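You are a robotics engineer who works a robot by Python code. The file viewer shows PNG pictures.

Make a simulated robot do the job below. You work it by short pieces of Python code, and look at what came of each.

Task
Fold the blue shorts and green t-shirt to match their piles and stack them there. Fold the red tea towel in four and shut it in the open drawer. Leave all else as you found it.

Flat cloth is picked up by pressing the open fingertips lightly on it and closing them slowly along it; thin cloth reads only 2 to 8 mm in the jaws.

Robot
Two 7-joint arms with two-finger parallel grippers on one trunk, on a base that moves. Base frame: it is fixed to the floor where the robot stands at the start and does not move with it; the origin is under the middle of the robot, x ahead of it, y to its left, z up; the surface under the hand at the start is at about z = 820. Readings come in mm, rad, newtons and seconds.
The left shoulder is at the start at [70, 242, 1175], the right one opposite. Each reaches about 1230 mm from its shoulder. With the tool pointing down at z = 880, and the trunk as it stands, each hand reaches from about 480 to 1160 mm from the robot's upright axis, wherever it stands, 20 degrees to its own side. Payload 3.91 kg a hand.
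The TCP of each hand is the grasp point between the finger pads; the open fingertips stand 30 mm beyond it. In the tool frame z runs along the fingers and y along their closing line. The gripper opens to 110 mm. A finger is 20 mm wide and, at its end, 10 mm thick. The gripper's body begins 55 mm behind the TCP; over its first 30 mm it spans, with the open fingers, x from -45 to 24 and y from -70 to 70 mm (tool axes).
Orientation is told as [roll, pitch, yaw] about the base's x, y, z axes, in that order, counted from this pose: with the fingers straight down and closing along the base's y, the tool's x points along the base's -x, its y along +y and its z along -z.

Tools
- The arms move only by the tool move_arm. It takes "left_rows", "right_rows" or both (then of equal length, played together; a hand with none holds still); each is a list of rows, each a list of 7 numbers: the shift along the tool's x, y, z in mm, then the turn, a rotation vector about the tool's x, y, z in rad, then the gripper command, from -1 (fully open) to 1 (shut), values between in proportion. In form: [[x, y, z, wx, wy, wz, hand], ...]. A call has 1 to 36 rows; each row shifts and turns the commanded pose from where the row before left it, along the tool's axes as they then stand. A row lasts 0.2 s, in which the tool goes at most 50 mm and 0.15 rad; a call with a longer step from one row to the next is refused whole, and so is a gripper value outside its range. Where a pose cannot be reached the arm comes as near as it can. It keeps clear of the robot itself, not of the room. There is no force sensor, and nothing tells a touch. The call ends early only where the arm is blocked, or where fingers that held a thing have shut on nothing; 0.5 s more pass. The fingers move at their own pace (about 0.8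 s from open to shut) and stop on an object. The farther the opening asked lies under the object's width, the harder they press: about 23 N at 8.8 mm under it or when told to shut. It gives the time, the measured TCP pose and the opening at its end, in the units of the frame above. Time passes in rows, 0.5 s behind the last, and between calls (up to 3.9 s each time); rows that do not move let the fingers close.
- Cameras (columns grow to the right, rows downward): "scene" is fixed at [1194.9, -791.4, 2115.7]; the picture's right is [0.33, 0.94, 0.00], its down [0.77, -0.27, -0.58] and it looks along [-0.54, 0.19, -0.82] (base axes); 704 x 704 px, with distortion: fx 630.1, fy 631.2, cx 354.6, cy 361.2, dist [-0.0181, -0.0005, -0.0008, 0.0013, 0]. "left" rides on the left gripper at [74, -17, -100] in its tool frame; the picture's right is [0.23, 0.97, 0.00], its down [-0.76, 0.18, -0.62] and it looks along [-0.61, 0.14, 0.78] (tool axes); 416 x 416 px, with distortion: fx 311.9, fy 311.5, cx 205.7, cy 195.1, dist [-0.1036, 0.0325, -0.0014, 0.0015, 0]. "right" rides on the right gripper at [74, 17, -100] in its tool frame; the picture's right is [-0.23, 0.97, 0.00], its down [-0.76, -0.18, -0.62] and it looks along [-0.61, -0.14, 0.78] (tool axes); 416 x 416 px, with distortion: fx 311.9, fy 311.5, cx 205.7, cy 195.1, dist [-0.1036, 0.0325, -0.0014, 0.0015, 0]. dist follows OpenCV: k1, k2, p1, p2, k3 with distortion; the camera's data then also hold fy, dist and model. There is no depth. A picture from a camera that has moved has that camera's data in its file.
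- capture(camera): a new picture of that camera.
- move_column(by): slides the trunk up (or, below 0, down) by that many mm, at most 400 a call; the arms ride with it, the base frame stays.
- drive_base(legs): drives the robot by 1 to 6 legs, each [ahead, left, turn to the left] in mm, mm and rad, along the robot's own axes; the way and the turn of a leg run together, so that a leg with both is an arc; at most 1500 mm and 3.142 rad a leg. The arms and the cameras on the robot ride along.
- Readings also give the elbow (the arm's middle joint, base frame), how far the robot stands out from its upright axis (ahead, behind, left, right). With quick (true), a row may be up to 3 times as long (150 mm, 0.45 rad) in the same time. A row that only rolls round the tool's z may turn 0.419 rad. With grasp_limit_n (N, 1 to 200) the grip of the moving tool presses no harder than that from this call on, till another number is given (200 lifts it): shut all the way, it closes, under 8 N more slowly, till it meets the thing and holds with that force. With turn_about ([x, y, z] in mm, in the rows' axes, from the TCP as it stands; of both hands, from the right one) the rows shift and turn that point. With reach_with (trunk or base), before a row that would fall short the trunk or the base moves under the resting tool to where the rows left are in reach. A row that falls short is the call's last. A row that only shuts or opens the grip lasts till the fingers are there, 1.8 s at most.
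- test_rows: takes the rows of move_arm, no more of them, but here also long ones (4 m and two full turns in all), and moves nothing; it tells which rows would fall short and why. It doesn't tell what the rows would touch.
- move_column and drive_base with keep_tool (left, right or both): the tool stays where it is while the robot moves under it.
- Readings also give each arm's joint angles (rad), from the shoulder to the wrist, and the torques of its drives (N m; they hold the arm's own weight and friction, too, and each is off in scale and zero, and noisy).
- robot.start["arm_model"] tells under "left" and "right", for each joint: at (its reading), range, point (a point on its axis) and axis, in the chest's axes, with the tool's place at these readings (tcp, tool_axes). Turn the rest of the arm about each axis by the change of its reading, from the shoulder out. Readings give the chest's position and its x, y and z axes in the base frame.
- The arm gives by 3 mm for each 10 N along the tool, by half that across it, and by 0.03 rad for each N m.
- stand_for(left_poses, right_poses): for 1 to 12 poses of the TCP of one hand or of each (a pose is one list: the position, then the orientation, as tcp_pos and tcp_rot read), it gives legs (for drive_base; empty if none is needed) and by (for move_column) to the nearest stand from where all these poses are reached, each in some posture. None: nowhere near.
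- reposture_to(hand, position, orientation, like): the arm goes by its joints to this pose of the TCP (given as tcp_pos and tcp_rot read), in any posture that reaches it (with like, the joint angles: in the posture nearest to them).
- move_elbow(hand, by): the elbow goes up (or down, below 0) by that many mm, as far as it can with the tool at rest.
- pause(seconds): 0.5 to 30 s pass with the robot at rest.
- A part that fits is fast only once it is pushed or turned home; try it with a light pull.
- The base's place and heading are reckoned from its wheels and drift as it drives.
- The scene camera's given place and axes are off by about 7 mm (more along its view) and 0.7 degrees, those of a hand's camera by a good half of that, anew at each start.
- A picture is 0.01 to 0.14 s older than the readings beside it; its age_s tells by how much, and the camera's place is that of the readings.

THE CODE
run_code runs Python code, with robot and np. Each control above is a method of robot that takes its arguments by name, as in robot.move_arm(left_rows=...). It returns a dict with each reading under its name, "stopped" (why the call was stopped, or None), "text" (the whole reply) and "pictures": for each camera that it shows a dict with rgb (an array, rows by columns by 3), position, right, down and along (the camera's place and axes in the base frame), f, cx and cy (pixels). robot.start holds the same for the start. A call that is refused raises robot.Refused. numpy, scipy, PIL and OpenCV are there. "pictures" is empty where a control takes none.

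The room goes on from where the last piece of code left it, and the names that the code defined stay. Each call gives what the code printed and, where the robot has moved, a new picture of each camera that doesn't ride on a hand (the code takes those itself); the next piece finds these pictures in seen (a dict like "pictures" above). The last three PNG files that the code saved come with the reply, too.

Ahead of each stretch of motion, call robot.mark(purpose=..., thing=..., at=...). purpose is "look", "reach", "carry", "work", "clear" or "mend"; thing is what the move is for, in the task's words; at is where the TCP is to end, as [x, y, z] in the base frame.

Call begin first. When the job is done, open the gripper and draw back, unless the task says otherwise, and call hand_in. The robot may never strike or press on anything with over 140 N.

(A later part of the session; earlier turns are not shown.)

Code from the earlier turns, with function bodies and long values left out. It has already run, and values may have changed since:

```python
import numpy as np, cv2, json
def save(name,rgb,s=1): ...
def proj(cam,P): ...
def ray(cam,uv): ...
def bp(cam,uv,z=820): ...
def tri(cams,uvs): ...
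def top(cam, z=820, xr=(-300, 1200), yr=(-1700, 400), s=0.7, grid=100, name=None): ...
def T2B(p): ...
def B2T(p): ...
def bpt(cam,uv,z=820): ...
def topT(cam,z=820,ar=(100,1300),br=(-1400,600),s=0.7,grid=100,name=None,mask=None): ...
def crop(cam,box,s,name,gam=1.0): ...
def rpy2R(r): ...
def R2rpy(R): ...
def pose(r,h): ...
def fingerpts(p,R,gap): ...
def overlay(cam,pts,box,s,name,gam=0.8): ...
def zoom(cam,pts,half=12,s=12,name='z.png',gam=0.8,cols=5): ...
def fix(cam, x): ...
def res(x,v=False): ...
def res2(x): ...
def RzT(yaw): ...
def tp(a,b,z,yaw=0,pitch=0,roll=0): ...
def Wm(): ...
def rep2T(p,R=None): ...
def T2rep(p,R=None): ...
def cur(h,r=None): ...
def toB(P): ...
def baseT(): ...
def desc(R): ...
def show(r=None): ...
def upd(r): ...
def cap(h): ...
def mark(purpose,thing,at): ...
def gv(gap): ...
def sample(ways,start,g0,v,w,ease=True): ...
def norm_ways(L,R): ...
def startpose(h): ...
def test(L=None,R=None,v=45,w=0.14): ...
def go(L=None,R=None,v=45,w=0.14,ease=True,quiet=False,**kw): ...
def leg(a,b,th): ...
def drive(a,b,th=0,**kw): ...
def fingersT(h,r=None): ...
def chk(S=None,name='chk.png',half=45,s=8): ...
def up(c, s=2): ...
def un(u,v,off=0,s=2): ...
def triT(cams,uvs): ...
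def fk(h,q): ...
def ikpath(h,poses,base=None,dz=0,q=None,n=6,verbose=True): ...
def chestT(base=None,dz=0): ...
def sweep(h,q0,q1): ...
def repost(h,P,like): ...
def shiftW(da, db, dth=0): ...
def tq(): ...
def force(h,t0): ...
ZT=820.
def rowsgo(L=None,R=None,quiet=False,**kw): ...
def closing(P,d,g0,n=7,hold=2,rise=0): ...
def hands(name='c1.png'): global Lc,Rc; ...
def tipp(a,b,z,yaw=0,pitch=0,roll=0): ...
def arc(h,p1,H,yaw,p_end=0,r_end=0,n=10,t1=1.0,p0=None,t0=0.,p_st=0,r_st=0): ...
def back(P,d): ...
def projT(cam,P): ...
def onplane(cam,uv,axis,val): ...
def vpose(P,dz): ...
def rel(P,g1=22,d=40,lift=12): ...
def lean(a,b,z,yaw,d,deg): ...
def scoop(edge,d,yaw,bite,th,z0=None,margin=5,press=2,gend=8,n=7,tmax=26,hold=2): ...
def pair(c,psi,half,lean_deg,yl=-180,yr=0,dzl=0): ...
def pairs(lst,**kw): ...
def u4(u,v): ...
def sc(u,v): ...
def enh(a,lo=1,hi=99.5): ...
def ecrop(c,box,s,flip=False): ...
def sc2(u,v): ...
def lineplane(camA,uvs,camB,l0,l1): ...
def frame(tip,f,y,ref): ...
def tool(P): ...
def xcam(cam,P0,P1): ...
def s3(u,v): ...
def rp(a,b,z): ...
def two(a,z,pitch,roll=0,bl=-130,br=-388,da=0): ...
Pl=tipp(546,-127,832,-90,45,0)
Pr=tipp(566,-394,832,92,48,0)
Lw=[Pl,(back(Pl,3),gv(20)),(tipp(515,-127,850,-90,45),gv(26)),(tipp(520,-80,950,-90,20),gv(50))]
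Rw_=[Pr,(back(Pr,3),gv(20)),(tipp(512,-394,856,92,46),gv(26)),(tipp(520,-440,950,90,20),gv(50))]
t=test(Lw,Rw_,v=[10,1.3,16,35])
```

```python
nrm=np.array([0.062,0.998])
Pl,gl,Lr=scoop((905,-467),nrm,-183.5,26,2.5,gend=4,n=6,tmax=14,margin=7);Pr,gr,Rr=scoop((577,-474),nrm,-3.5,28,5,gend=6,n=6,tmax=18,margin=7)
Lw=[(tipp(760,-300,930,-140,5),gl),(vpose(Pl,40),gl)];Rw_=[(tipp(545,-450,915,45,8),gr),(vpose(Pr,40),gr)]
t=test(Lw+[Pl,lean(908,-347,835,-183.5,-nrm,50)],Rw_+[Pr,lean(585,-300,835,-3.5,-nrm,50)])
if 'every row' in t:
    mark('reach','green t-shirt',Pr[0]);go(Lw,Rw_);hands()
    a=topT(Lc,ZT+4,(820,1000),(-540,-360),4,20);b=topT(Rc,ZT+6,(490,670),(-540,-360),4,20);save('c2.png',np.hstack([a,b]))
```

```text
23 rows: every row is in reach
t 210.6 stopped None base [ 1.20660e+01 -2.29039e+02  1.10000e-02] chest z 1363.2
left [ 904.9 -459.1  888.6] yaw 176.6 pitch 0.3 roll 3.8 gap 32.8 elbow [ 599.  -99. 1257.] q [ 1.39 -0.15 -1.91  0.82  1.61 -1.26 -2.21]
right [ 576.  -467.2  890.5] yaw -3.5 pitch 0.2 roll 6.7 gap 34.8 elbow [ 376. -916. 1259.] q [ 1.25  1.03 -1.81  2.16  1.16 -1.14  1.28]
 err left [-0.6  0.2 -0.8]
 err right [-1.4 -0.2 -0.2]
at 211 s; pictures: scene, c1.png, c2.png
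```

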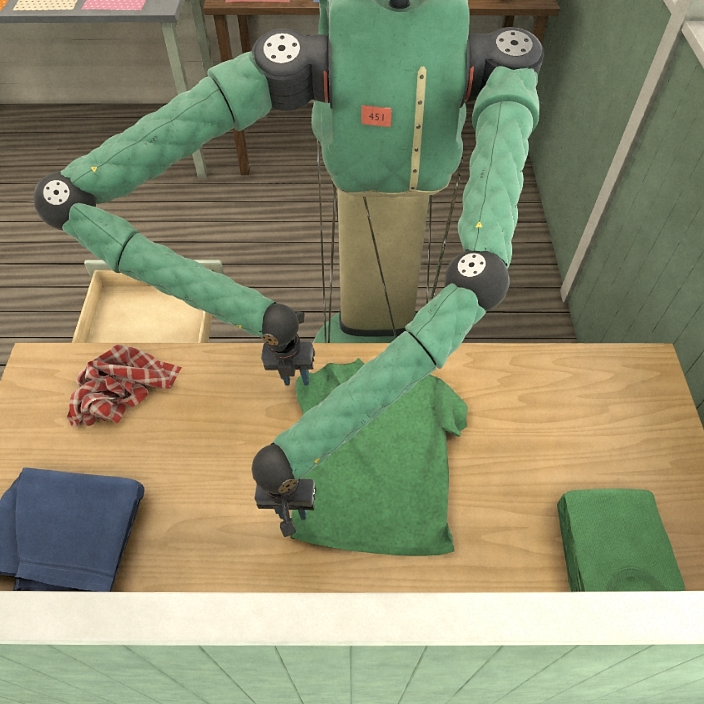

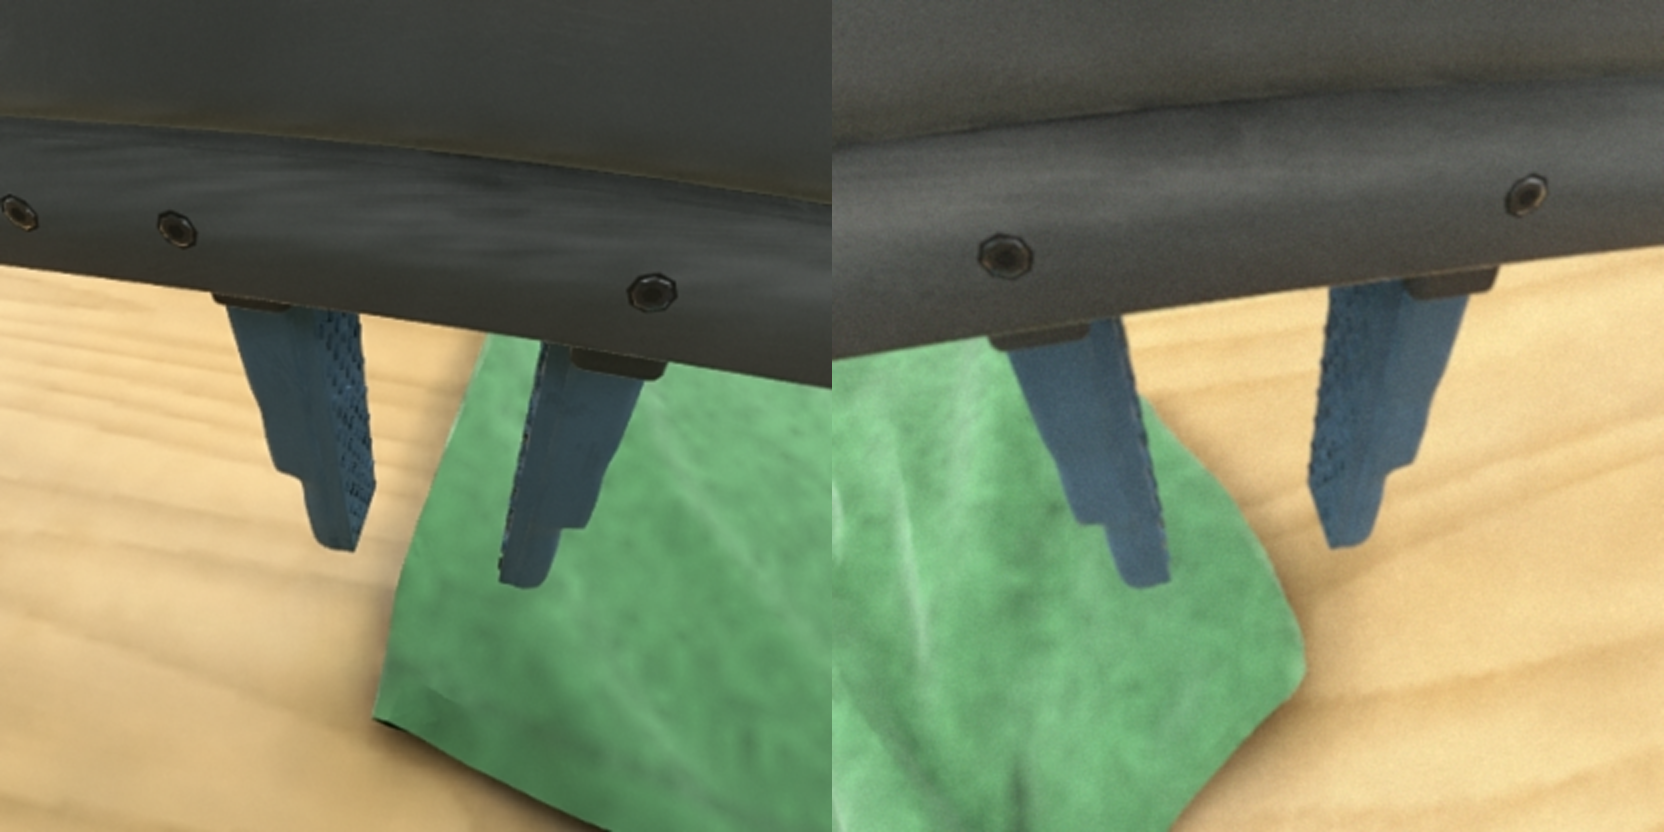

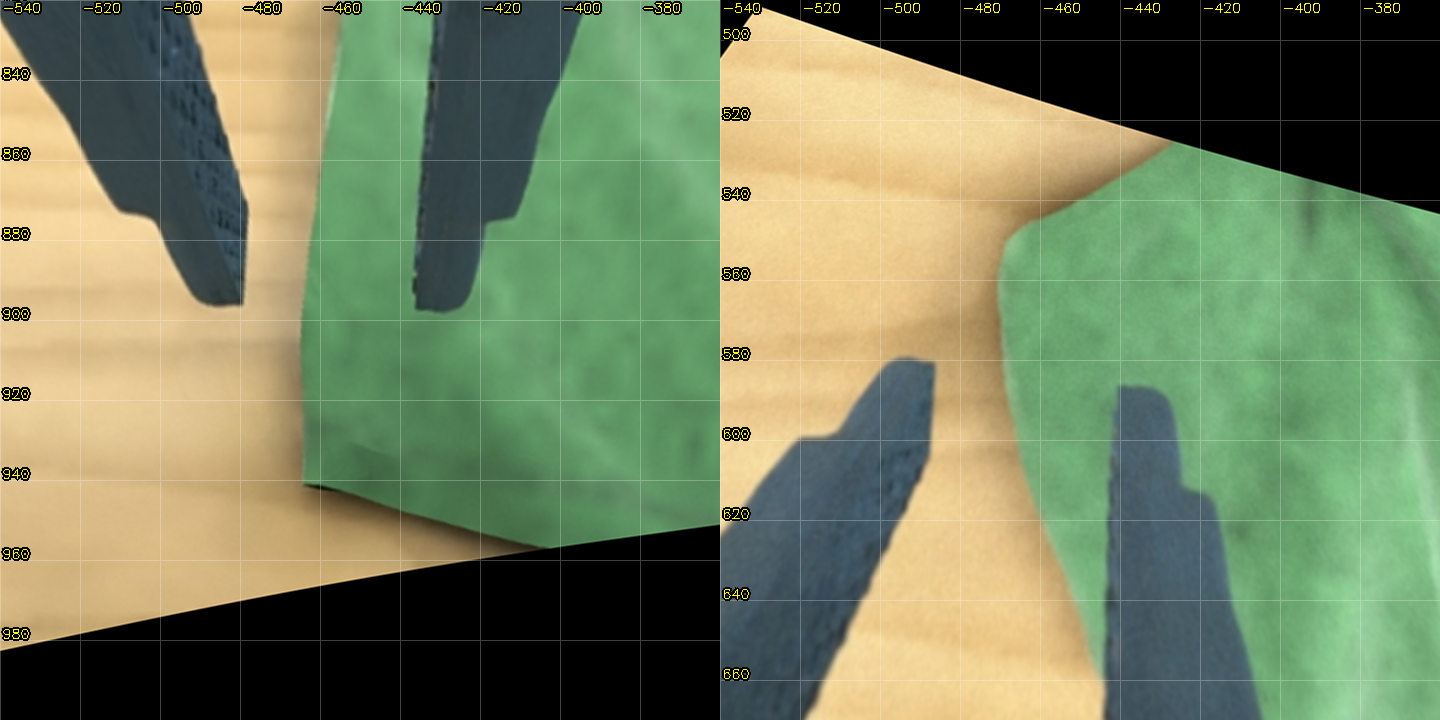

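```python
Pl,gl,Lr=scoop((908,-464.5),nrm,-183.5,28,3,gend=4,n=6,tmax=14,margin=6);Pr,gr,Rr=scoop((580,-470),nrm,-3.5,29,5,gend=6,n=6,tmax=18,margin=6)
go([(vpose(Pl,14),gl),Pl],[(vpose(Pr,14),gr),Pr],v=[22,8])
r=rowsgo(Lr,Rr);hands('c1.png')
def tipnow(h):
    p,R=startpose(h);return p+30*R[:,2]
def foldpath(h,p1,H,yaw,d,l0,l1,ts,p0=None):
    p0=tipnow(h) if p0 is None else np.array(p0,float);p1=np.array(p1,float);out=[]
    for t in ts:
        s=(1-np.cos(np.pi*t))/2;q=p0*(1-s)+p1*s;q[2]+=H*np.sin(np.pi*t)
        out.append(lean(q[0],q[1],q[2],yaw,d,l0+(l1-l0)*t))
    return out
if r['left_finger_gap']>1.5 and r['right_finger_gap']>1.5:
    ts=[0.15,0.3,0.45,0.6,0.75,0.88]
    Lw=foldpath('left',(914,-346,833),38,-183.5,-nrm,-14,48,ts);Rw_=foldpath('right',(589,-300,833),52,-3.5,-nrm,-18,48,ts)
    t=test(Lw,Rw_,v=22)
    if 'every row' in t:
        mark('work','green t-shirt',Rw_[-1][0]);go(Lw,Rw_,v=22);hands('c2.png');S=cap('scene');topT(S,ZT+8,(430,1050),(-560,40),2,50,name='top.png')
```

```text
t 211.7 stopped None base [ 1.21610e+01 -2.29006e+02  1.10000e-02] chest z 1363.8
left [ 908.2 -455.9  851.8] yaw 176.7 pitch 0.4 roll 4.2 gap 32.8 elbow [ 589. -116. 1234.] q [ 1.35 -0.18 -1.94  0.73  1.61 -1.24 -2.25]
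right [ 579.4 -463.6  853.1] yaw -3.5 pitch 0.5 roll 6.6 gap 35.0 elbow [ 383. -905. 1240.] q [ 1.2   1.   -1.82  2.11  1.11 -1.1   1.28]
 err left [-0.4 -0.2  2.1]
 err right [-1.1 -1.7  2.4]
t 213.4 stopped None base [ 1.21610e+01 -2.29006e+02  1.10000e-02] chest z 1363.0
left [ 908.4 -449.   852.4] yaw 176.5 pitch 0.6 roll 13.4 gap 7.2 elbow [ 579. -149. 1232.] q [ 1.34 -0.25 -1.99  0.64  1.57 -1.35 -2.26]
right [ 580.1 -454.7  852.4] yaw -3.6 pitch 1.0 roll 17.6 gap 3.5 elbow [ 363. -918. 1238.] q [ 1.17  1.04 -1.8   2.1   1.2  -0.91  1.19]
11 rows: every row is in reach
t 216.8 stopped None base [ 1.21270e+01 -2.28912e+02  1.30000e-02] chest z 1363.4
left [ 913.9 -329.9  868.6] yaw 177.2 pitch -2.4 roll -40.3 gap 2.5 elbow [ 568.  131. 1162.] q [ 1.18  0.28 -1.57  1.1   1.9  -0.87 -2.66]
right [ 589.8 -286.7  873.1] yaw -2.6 pitch -2.5 roll -40.0 gap 3.5 elbow [ 595. -612. 1252.] q [ 1.39  0.33 -2.04  1.86  1.32 -1.82  1.72]
 err left [-1.1 -0.1 -0.7]
 err right [-0.2 -0.9 -1.6]
at 217 s; pictures: scene, c1.png, c2.png, top.png
```

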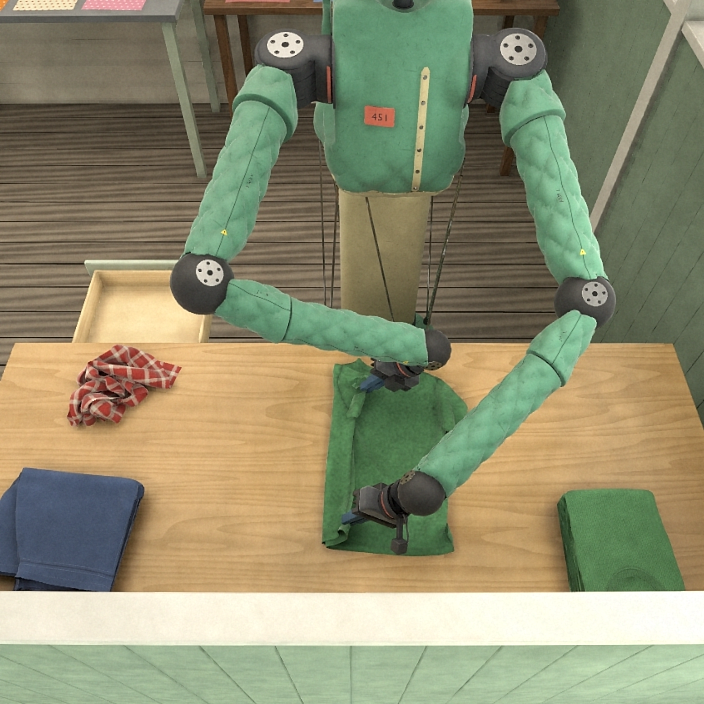

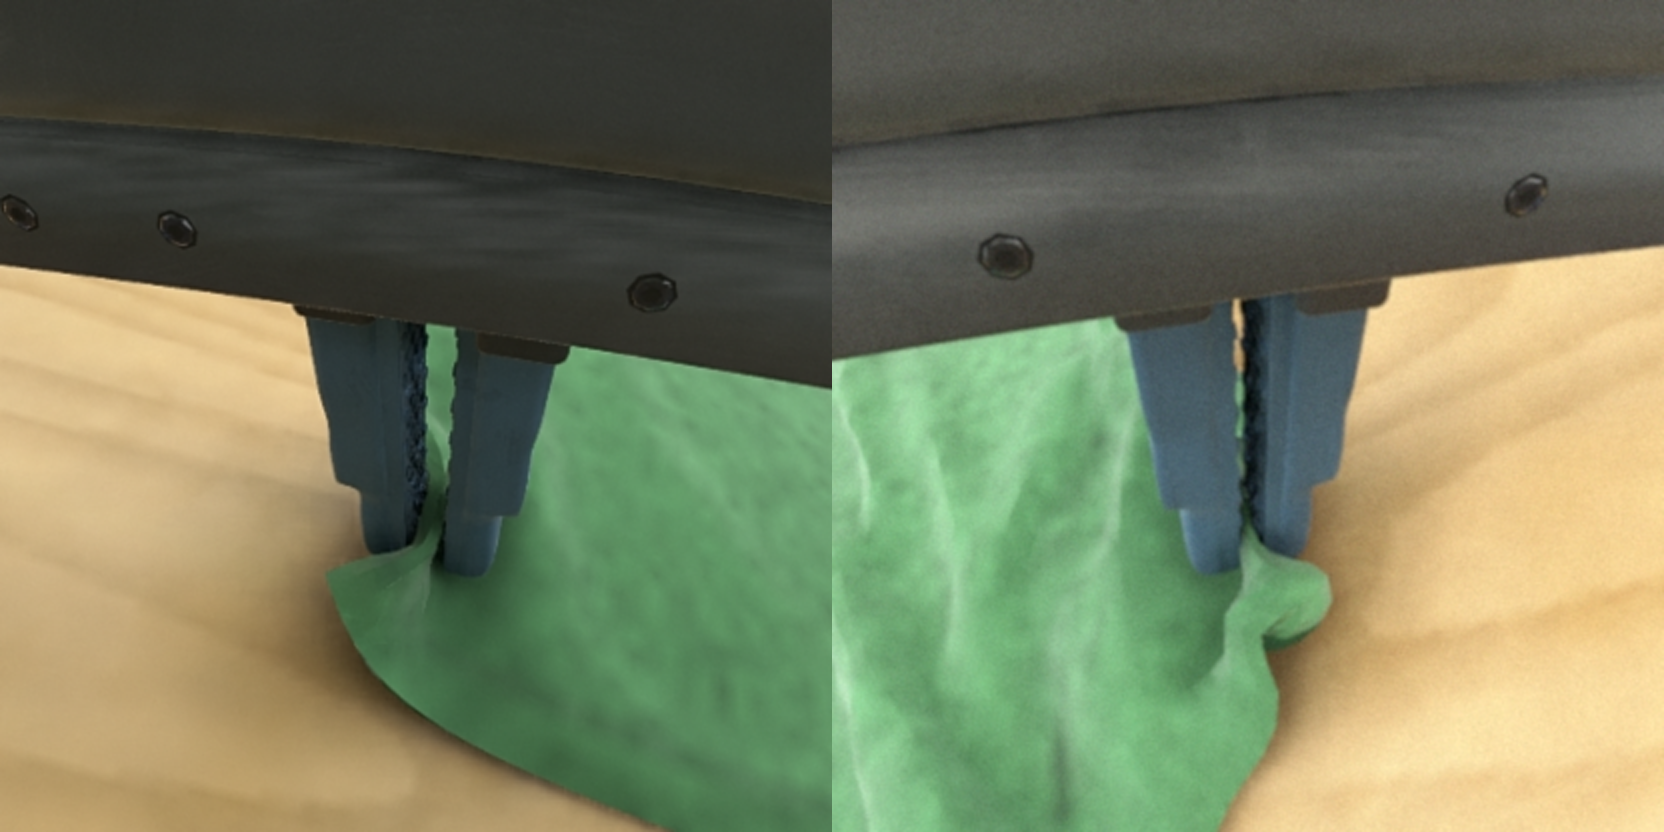

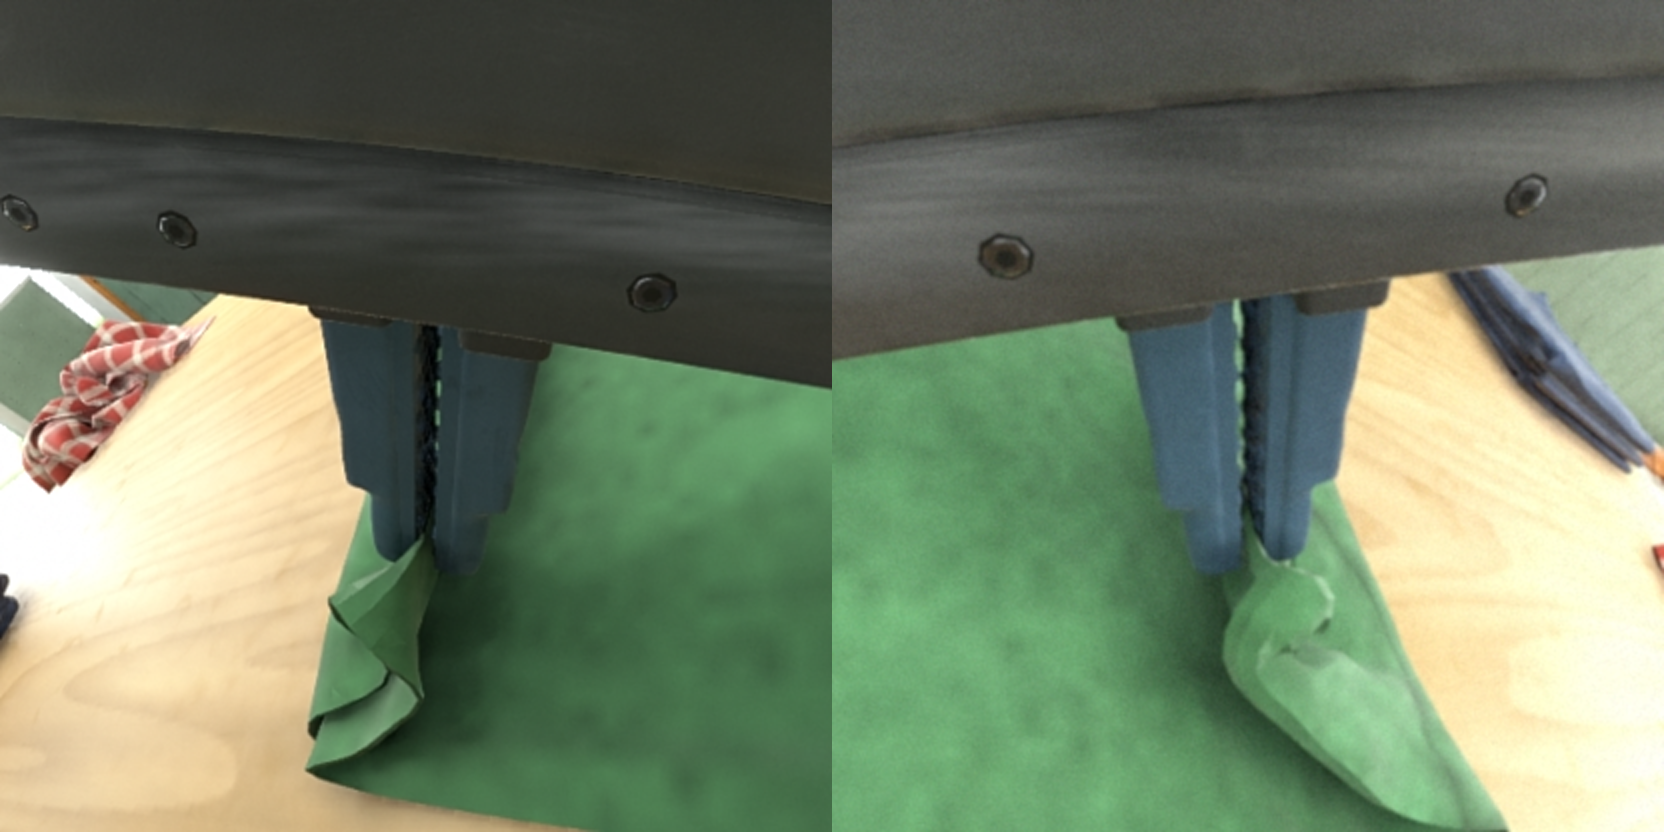

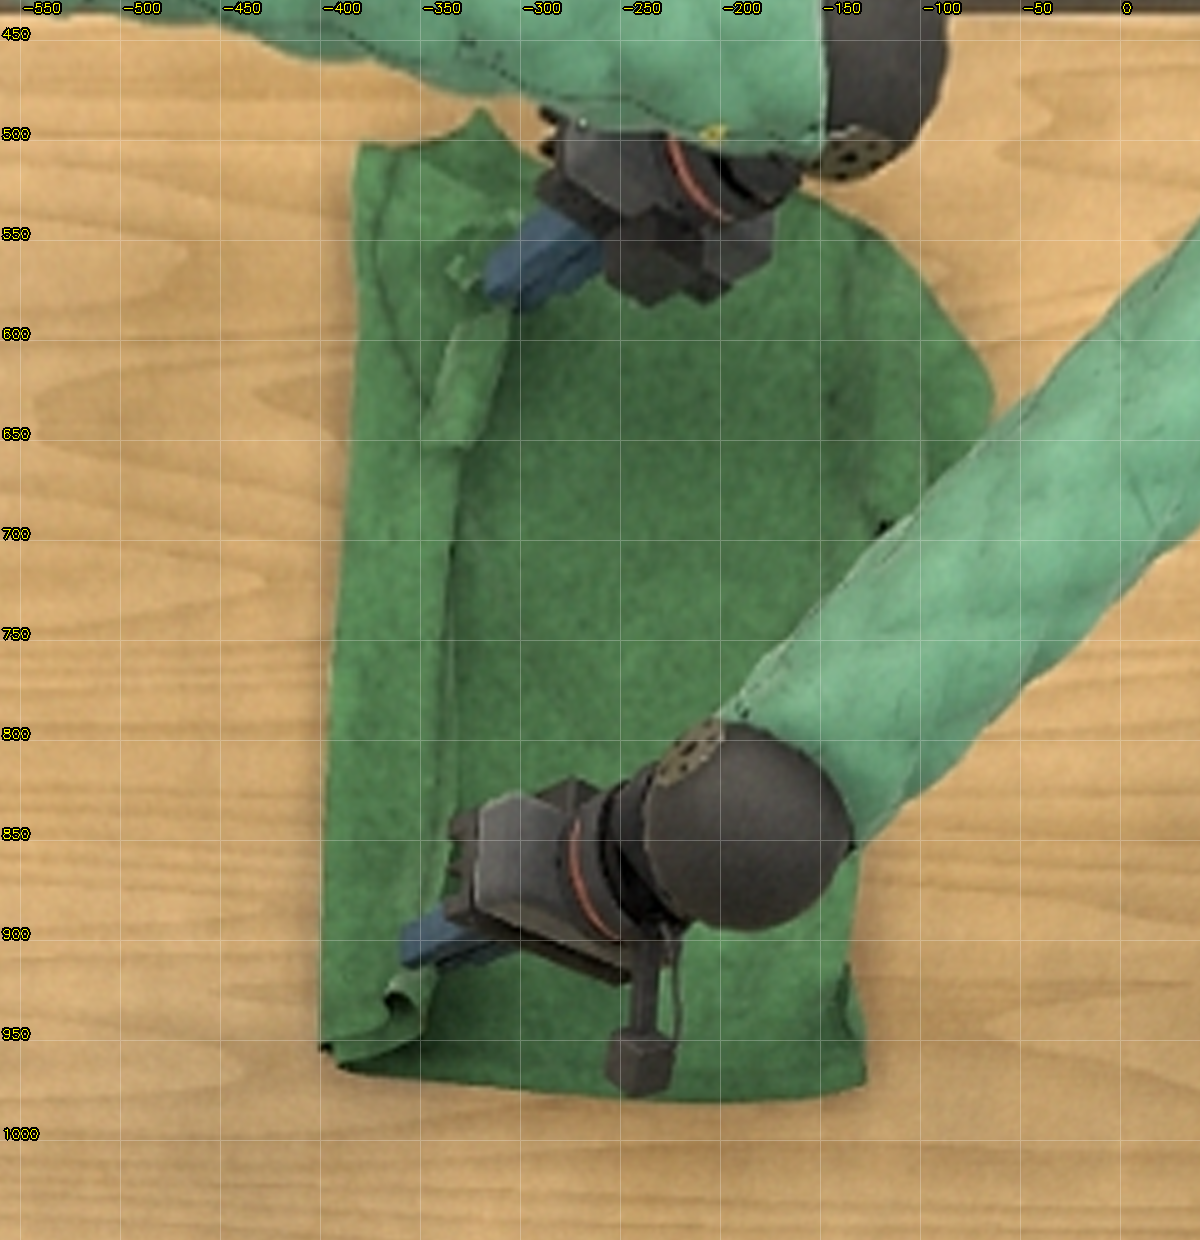

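```python
Pl=lean(915,-322,833,-183.5,-nrm,50);Pr=lean(591,-274,834,-3.5,-nrm,50)
def relp(P,d,g=18,out=24,up_=16,l2=None):
    p,R=P;d=np.array([d[0],d[1],0.])
    return [(back(P,2),gv(g)),((p-d*out+[0,0,up_],R),gv(g+4))]
Lw=[Pl]+relp(Pl,-nrm)+[lean(915,-270,900,-183.5,-nrm,30)];Rw_=[Pr]+relp(Pr,-nrm)+[lean(595,-220,900,-3.5,-nrm,30)]
t=test(Lw,Rw_,v=[12,1,12,30])
if 'every row' in t:
    go(Lw[:1],Rw_[:1],v=12,quiet=True);mark('clear','green t-shirt',Rw_[-1][0]);go(Lw[1:],Rw_[1:],v=[1,12,30]);hands();S=cap('scene');topT(S,ZT+8,(430,1050),(-560,40),2,50,name='top.png')
```

```text
12 rows: every row is in reach
t 222.0 stopped None base [ 1.21610e+01 -2.29006e+02  1.10000e-02] chest z 1363.5
left [ 914.  -255.8  926.8] yaw 177.1 pitch -1.6 roll -30.0 gap 22.2 elbow [ 573.  188. 1229.] q [ 1.31  0.39 -1.65  1.25  1.81 -0.96 -2.49]
right [ 594.5 -206.1  924.8] yaw -2.8 pitch -1.9 roll -30.0 gap 21.0 elbow [ 613. -566. 1307.] q [ 1.49  0.24 -2.02  1.87  1.44 -1.67  1.75]
 err left [-1.9 -0.7  0.8]
 err right [-1.4 -1.1 -1.2]
at 222 s; pictures: scene, c1.png, top.png
```

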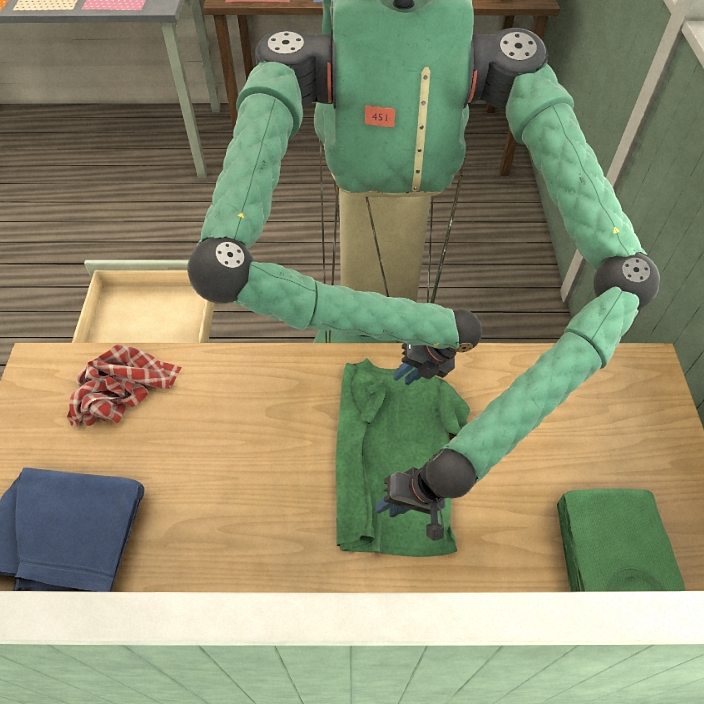

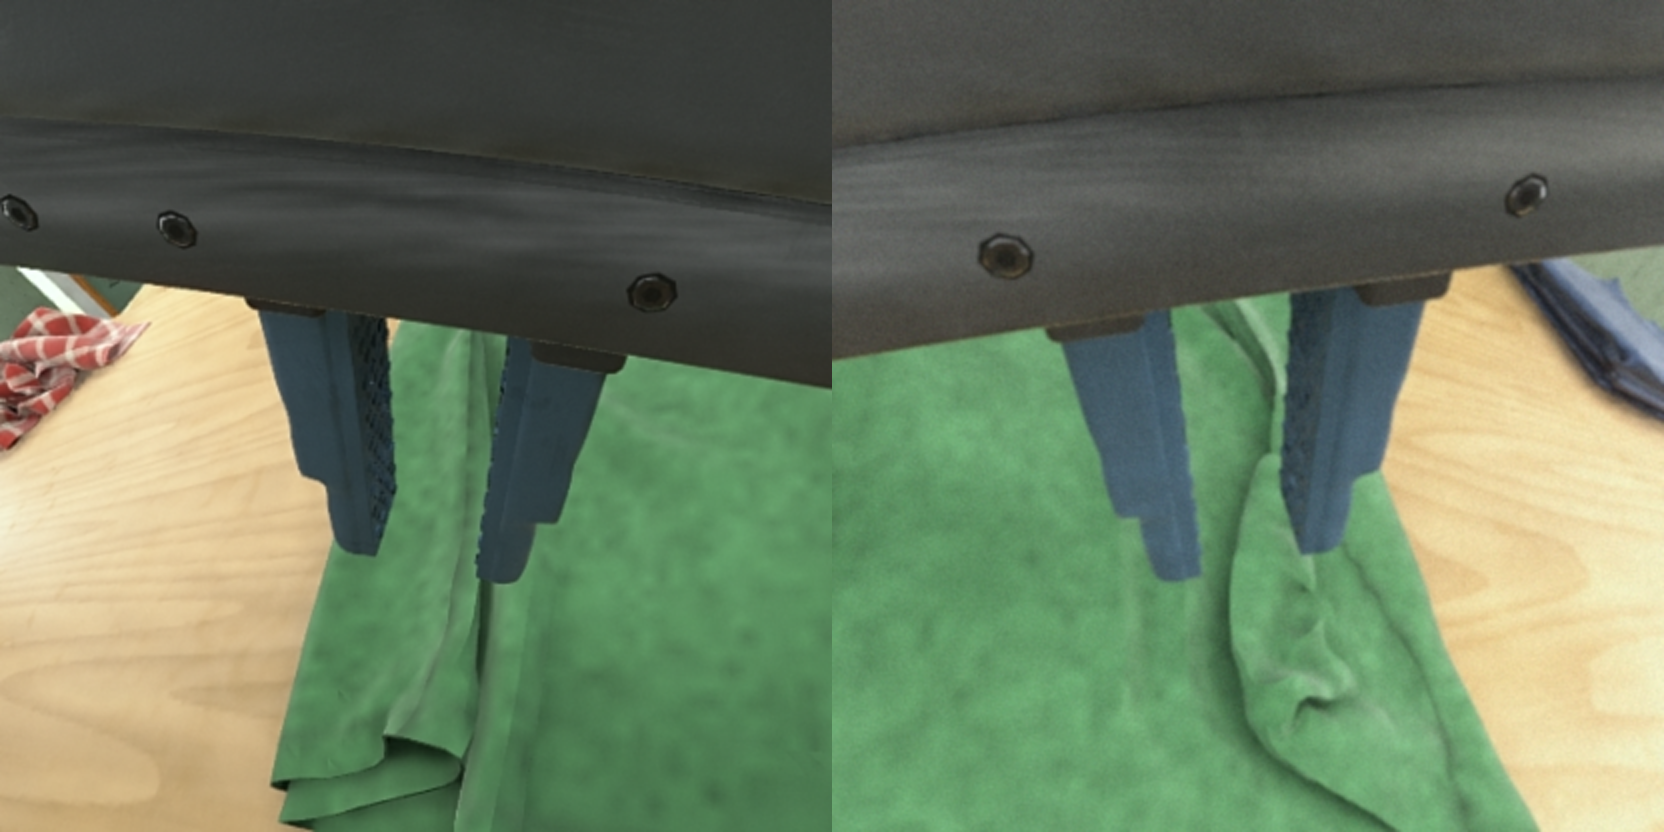

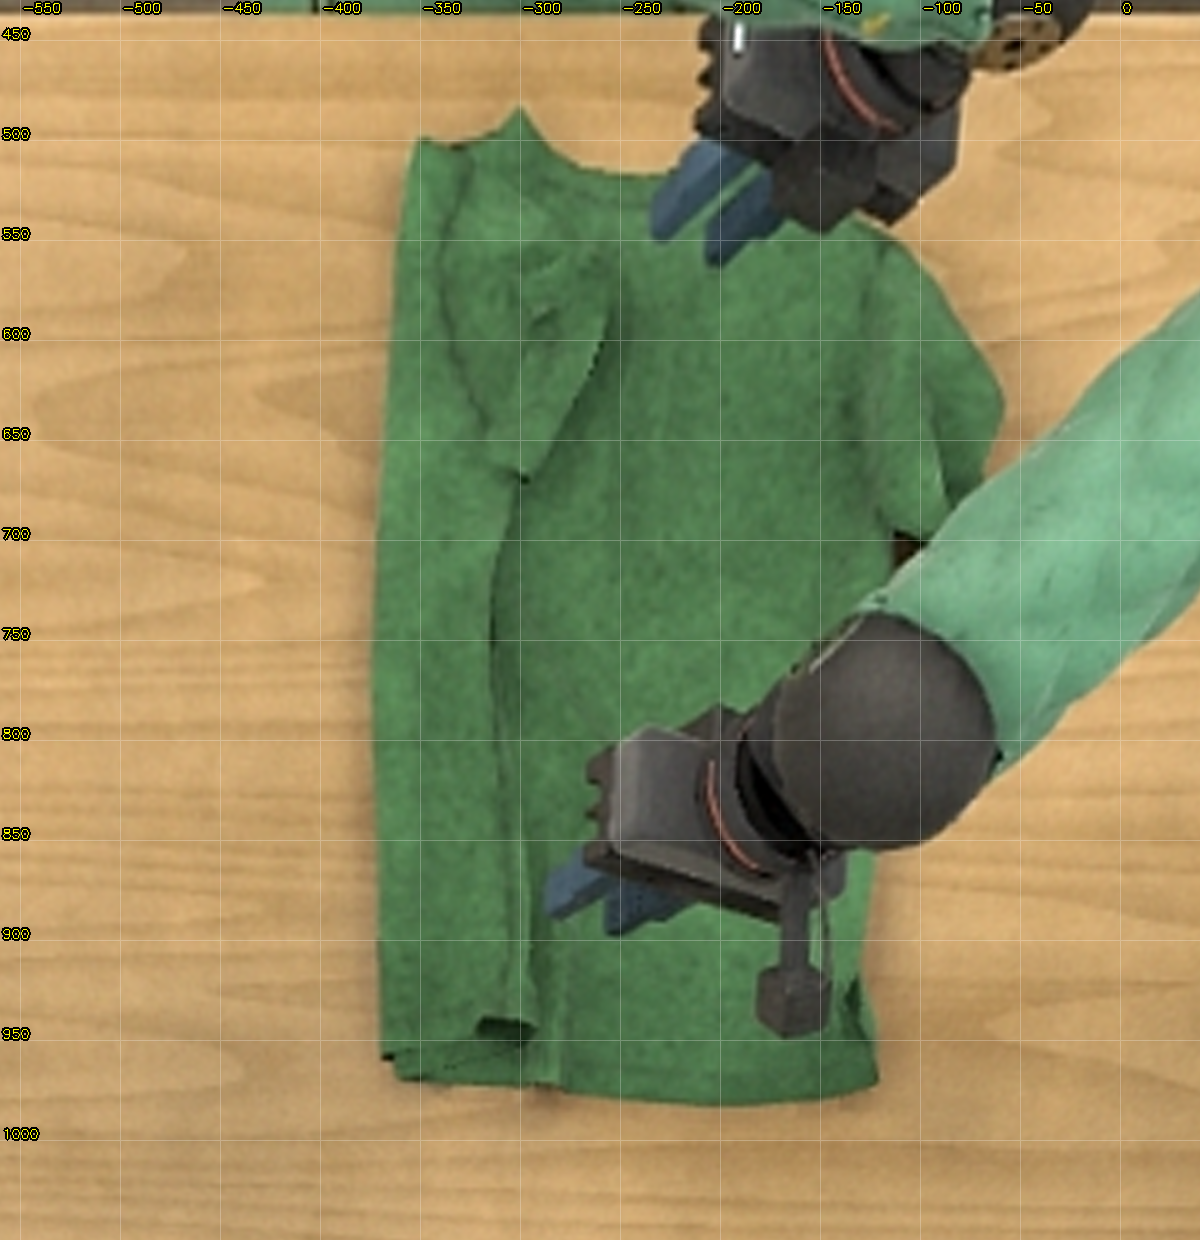

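```python
dn=np.array([-0.03,-1.]);dn/=np.linalg.norm(dn)
Pl,gl,Lr=scoop((925,-128),dn,-182,28,3,gend=4,n=6,tmax=14,margin=7);Pr,gr,Rr=scoop((628,-60),dn,-2,29,4,gend=5,n=6,tmax=16,margin=7)
Lw=[(vpose(Pl,50),gl)];Rw_=[(vpose(Pr,55),gr)]
t=test(Lw+[Pl,lean(920,-215,835,-182,-dn,50)],Rw_+[Pr,lean(620,-255,835,-2,-dn,50)])
if 'every row' in t:
    mark('reach','green t-shirt',Pr[0]);go(Lw,Rw_);hands();S=cap('scene')
    a=topT(Lc,ZT+4,(820,1000),(-220,-40),4,20);b=topT(Rc,ZT+6,(550,730),(-180,0),4,20);save('c2.png',np.hstack([a,b]))
    topT(S,ZT+8,(430,1050),(-560,40),2,50,name='top.png')
```

```text
16 rows: every row is in reach
t 223.6 stopped None base [ 1.20660e+01 -2.29039e+02  1.10000e-02] chest z 1363.7
left [ 923.1 -136.7  900.6] yaw 178.1 pitch -0.2 roll -4.0 gap 33.2 elbow [ 579.  203. 1284.] q [ 1.43  0.42 -1.87  1.26  1.6  -1.14 -2.33]
right [626.6 -69.1 904.3] yaw -2.0 pitch -0.5 roll -5.6 gap 36.8 elbow [ 611. -527. 1259.] q [ 1.4   0.18 -1.88  1.74  1.34 -1.36  1.67]
 err left [-1.7 -0.3  0.9]
 err right [-1.1 -0.9 -0.9]
at 224 s; pictures: scene, c1.png, c2.png, top.png
```

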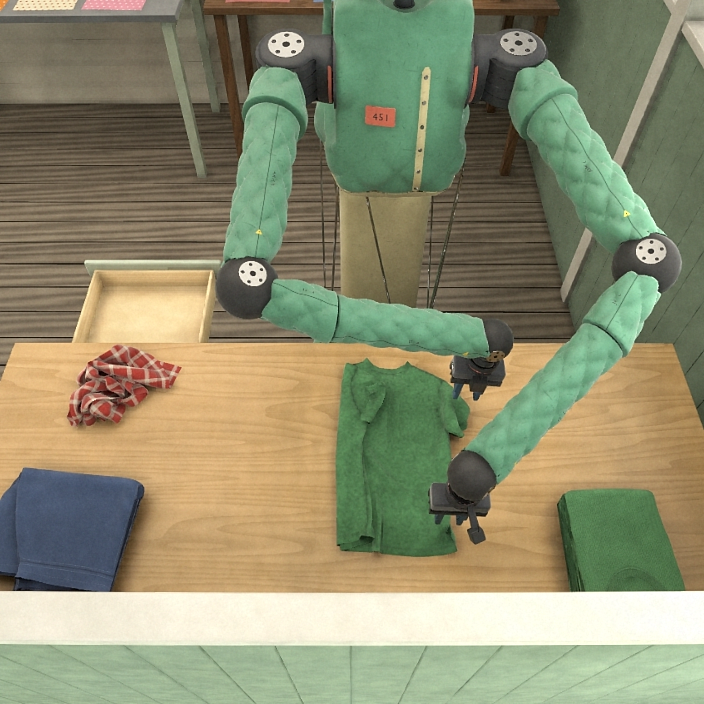

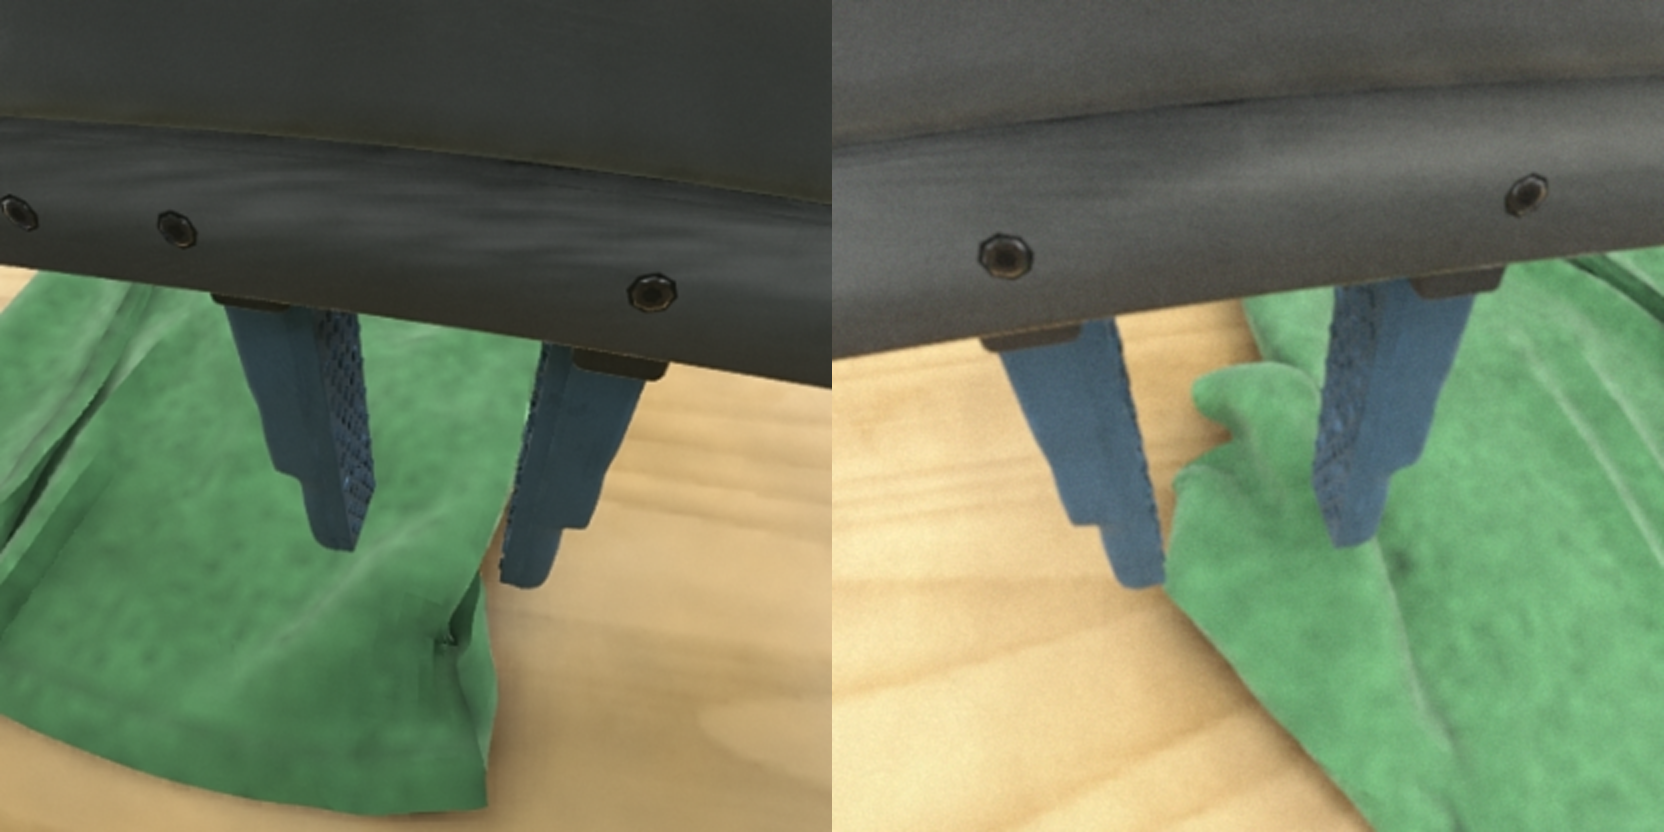

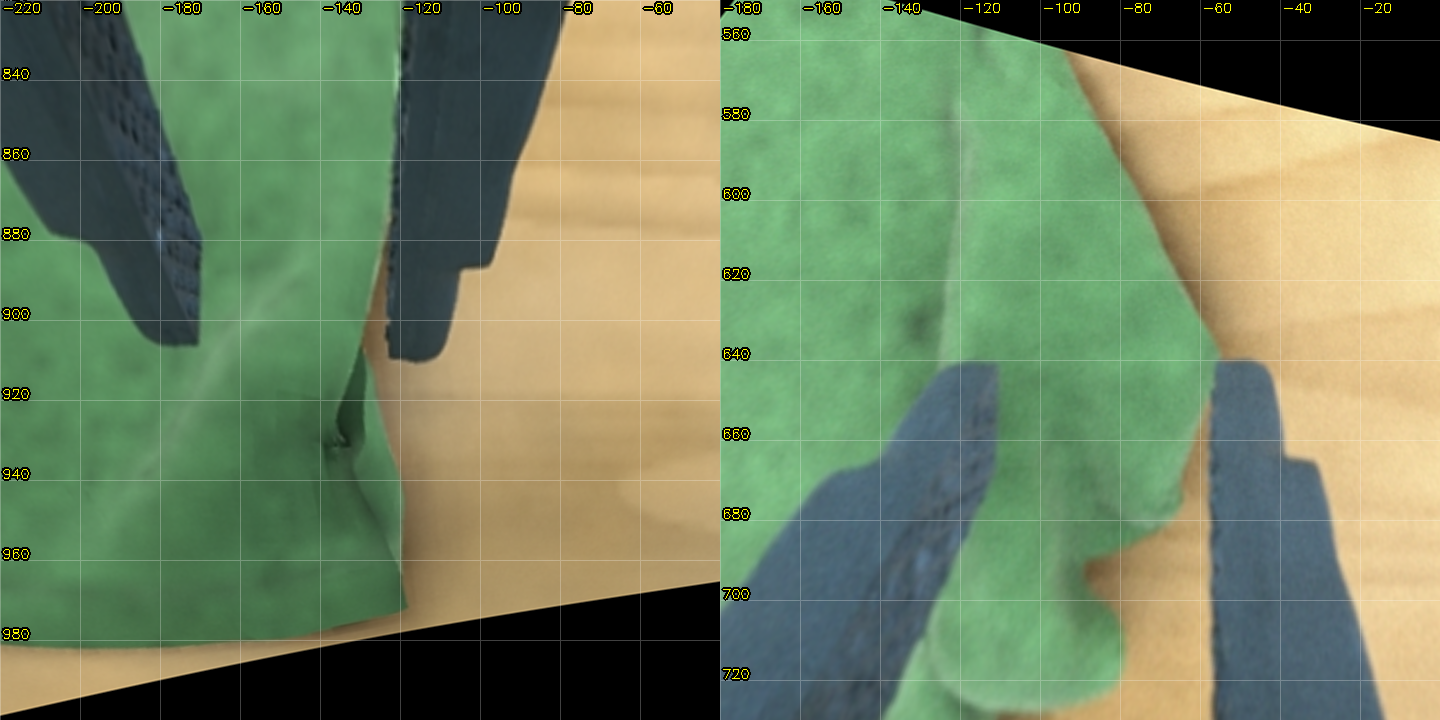

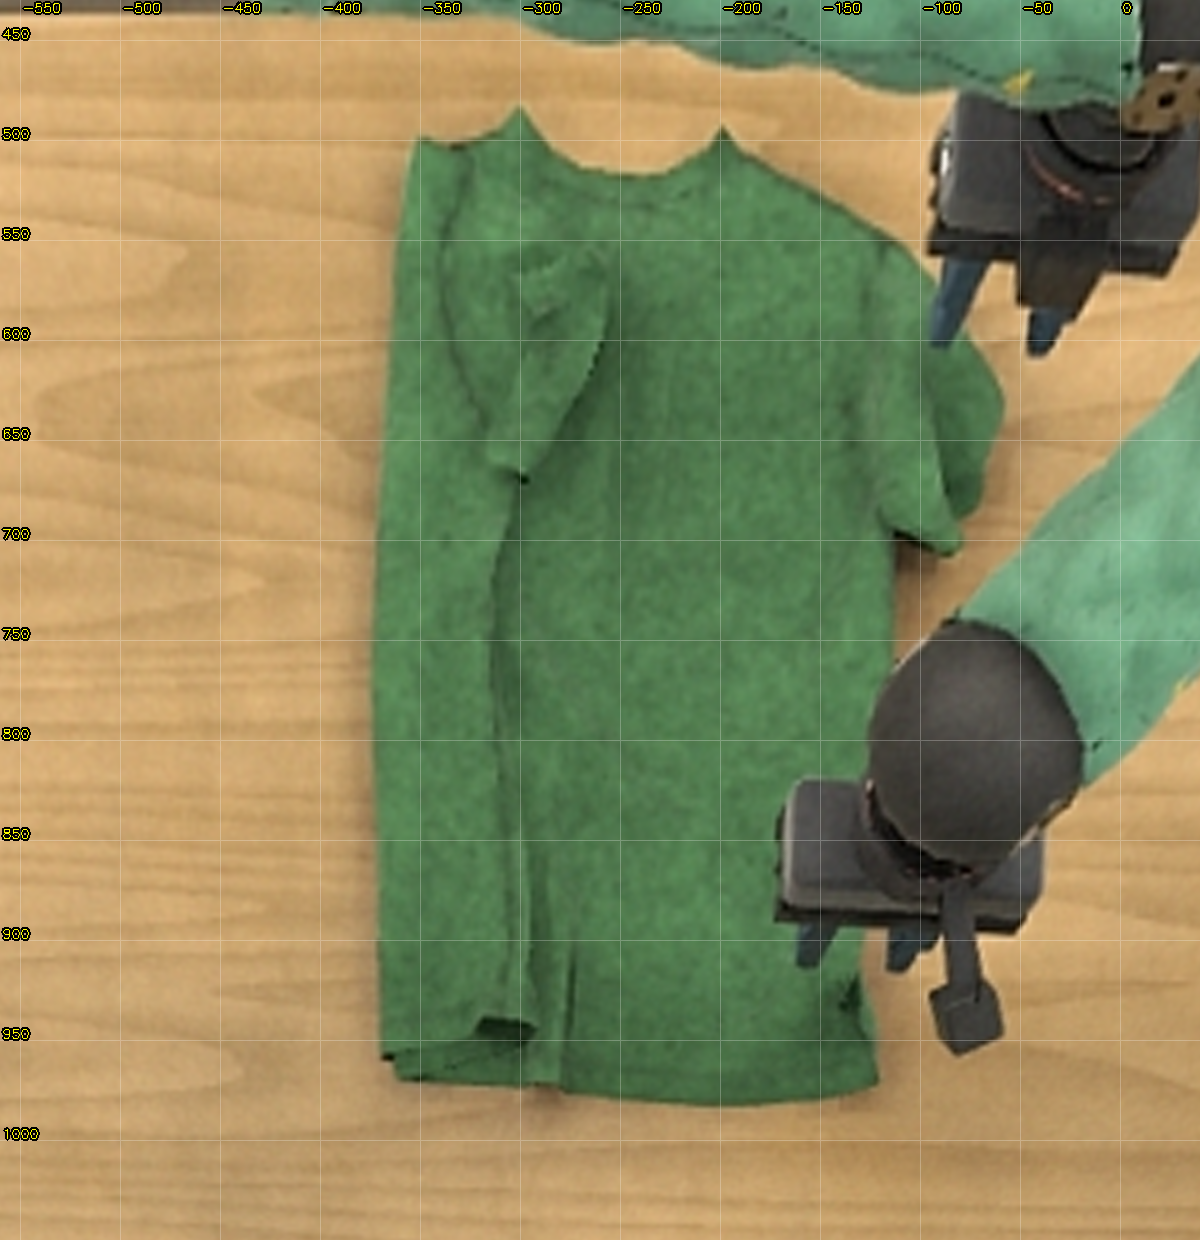

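```python
show()
S=cap('scene')
topT(S,826,(400,1100),(-600,400),1.0,50,name='top.png')
hands('hands.png')
```

```text
t 223.6 stopped None base [ 1.20660e+01 -2.29039e+02  1.10000e-02] chest z 1363.7
left [ 923.1 -136.7  900.6] yaw 178.1 pitch -0.2 roll -4.0 gap 33.2 elbow [ 579.  203. 1284.] q [ 1.43  0.42 -1.87  1.26  1.6  -1.14 -2.33]
right [626.6 -69.1 904.3] yaw -2.0 pitch -0.5 roll -5.6 gap 36.8 elbow [ 611. -527. 1259.] q [ 1.4   0.18 -1.88  1.74  1.34 -1.36  1.67]
at 224 s; pictures: top.png, hands.png
```

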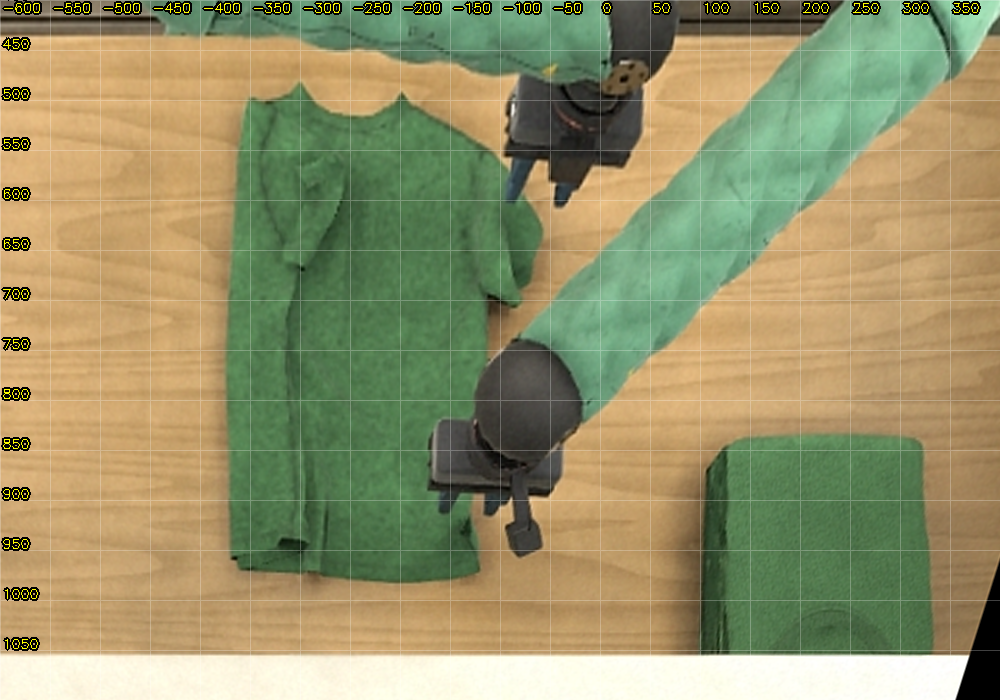

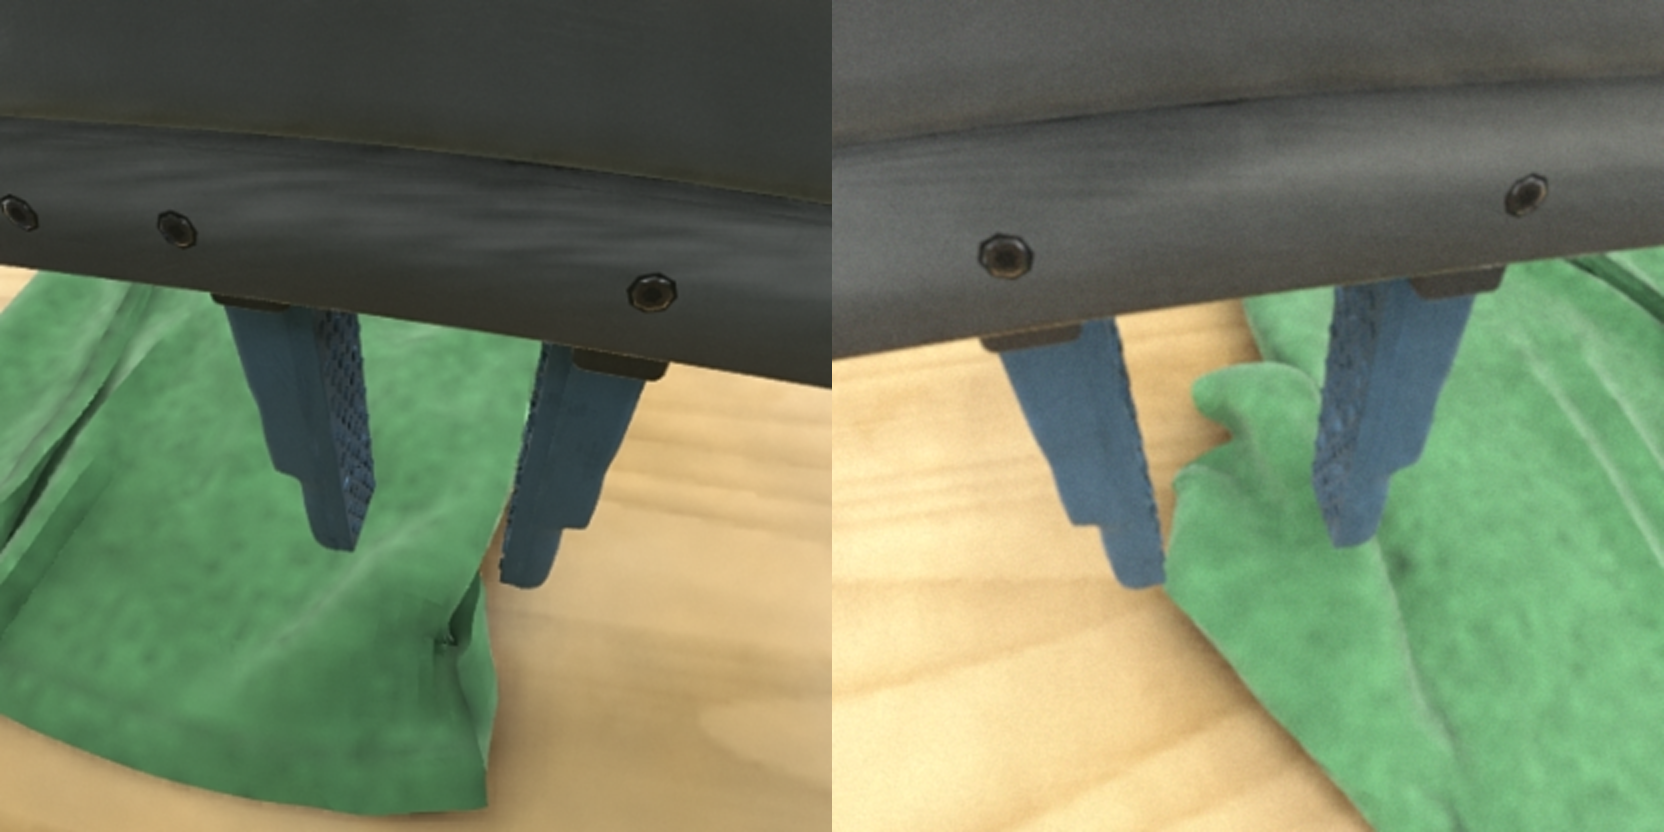

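```python
a=topT(Lc,824,(840,1020),(-240,-60),4,20)
b=topT(Rc,826,(540,720),(-180,0),4,20)
save('e.png',np.hstack([a,b]))
print(tipnow('left'),tipnow('right'),dn)
```

```text
[ 924.68380126 -138.53995803  869.75      ] [627.66780798 -71.07306739 875.3255814 ] [-0.02998651 -0.9995503 ]
at 224 s; pictures: e.png
```

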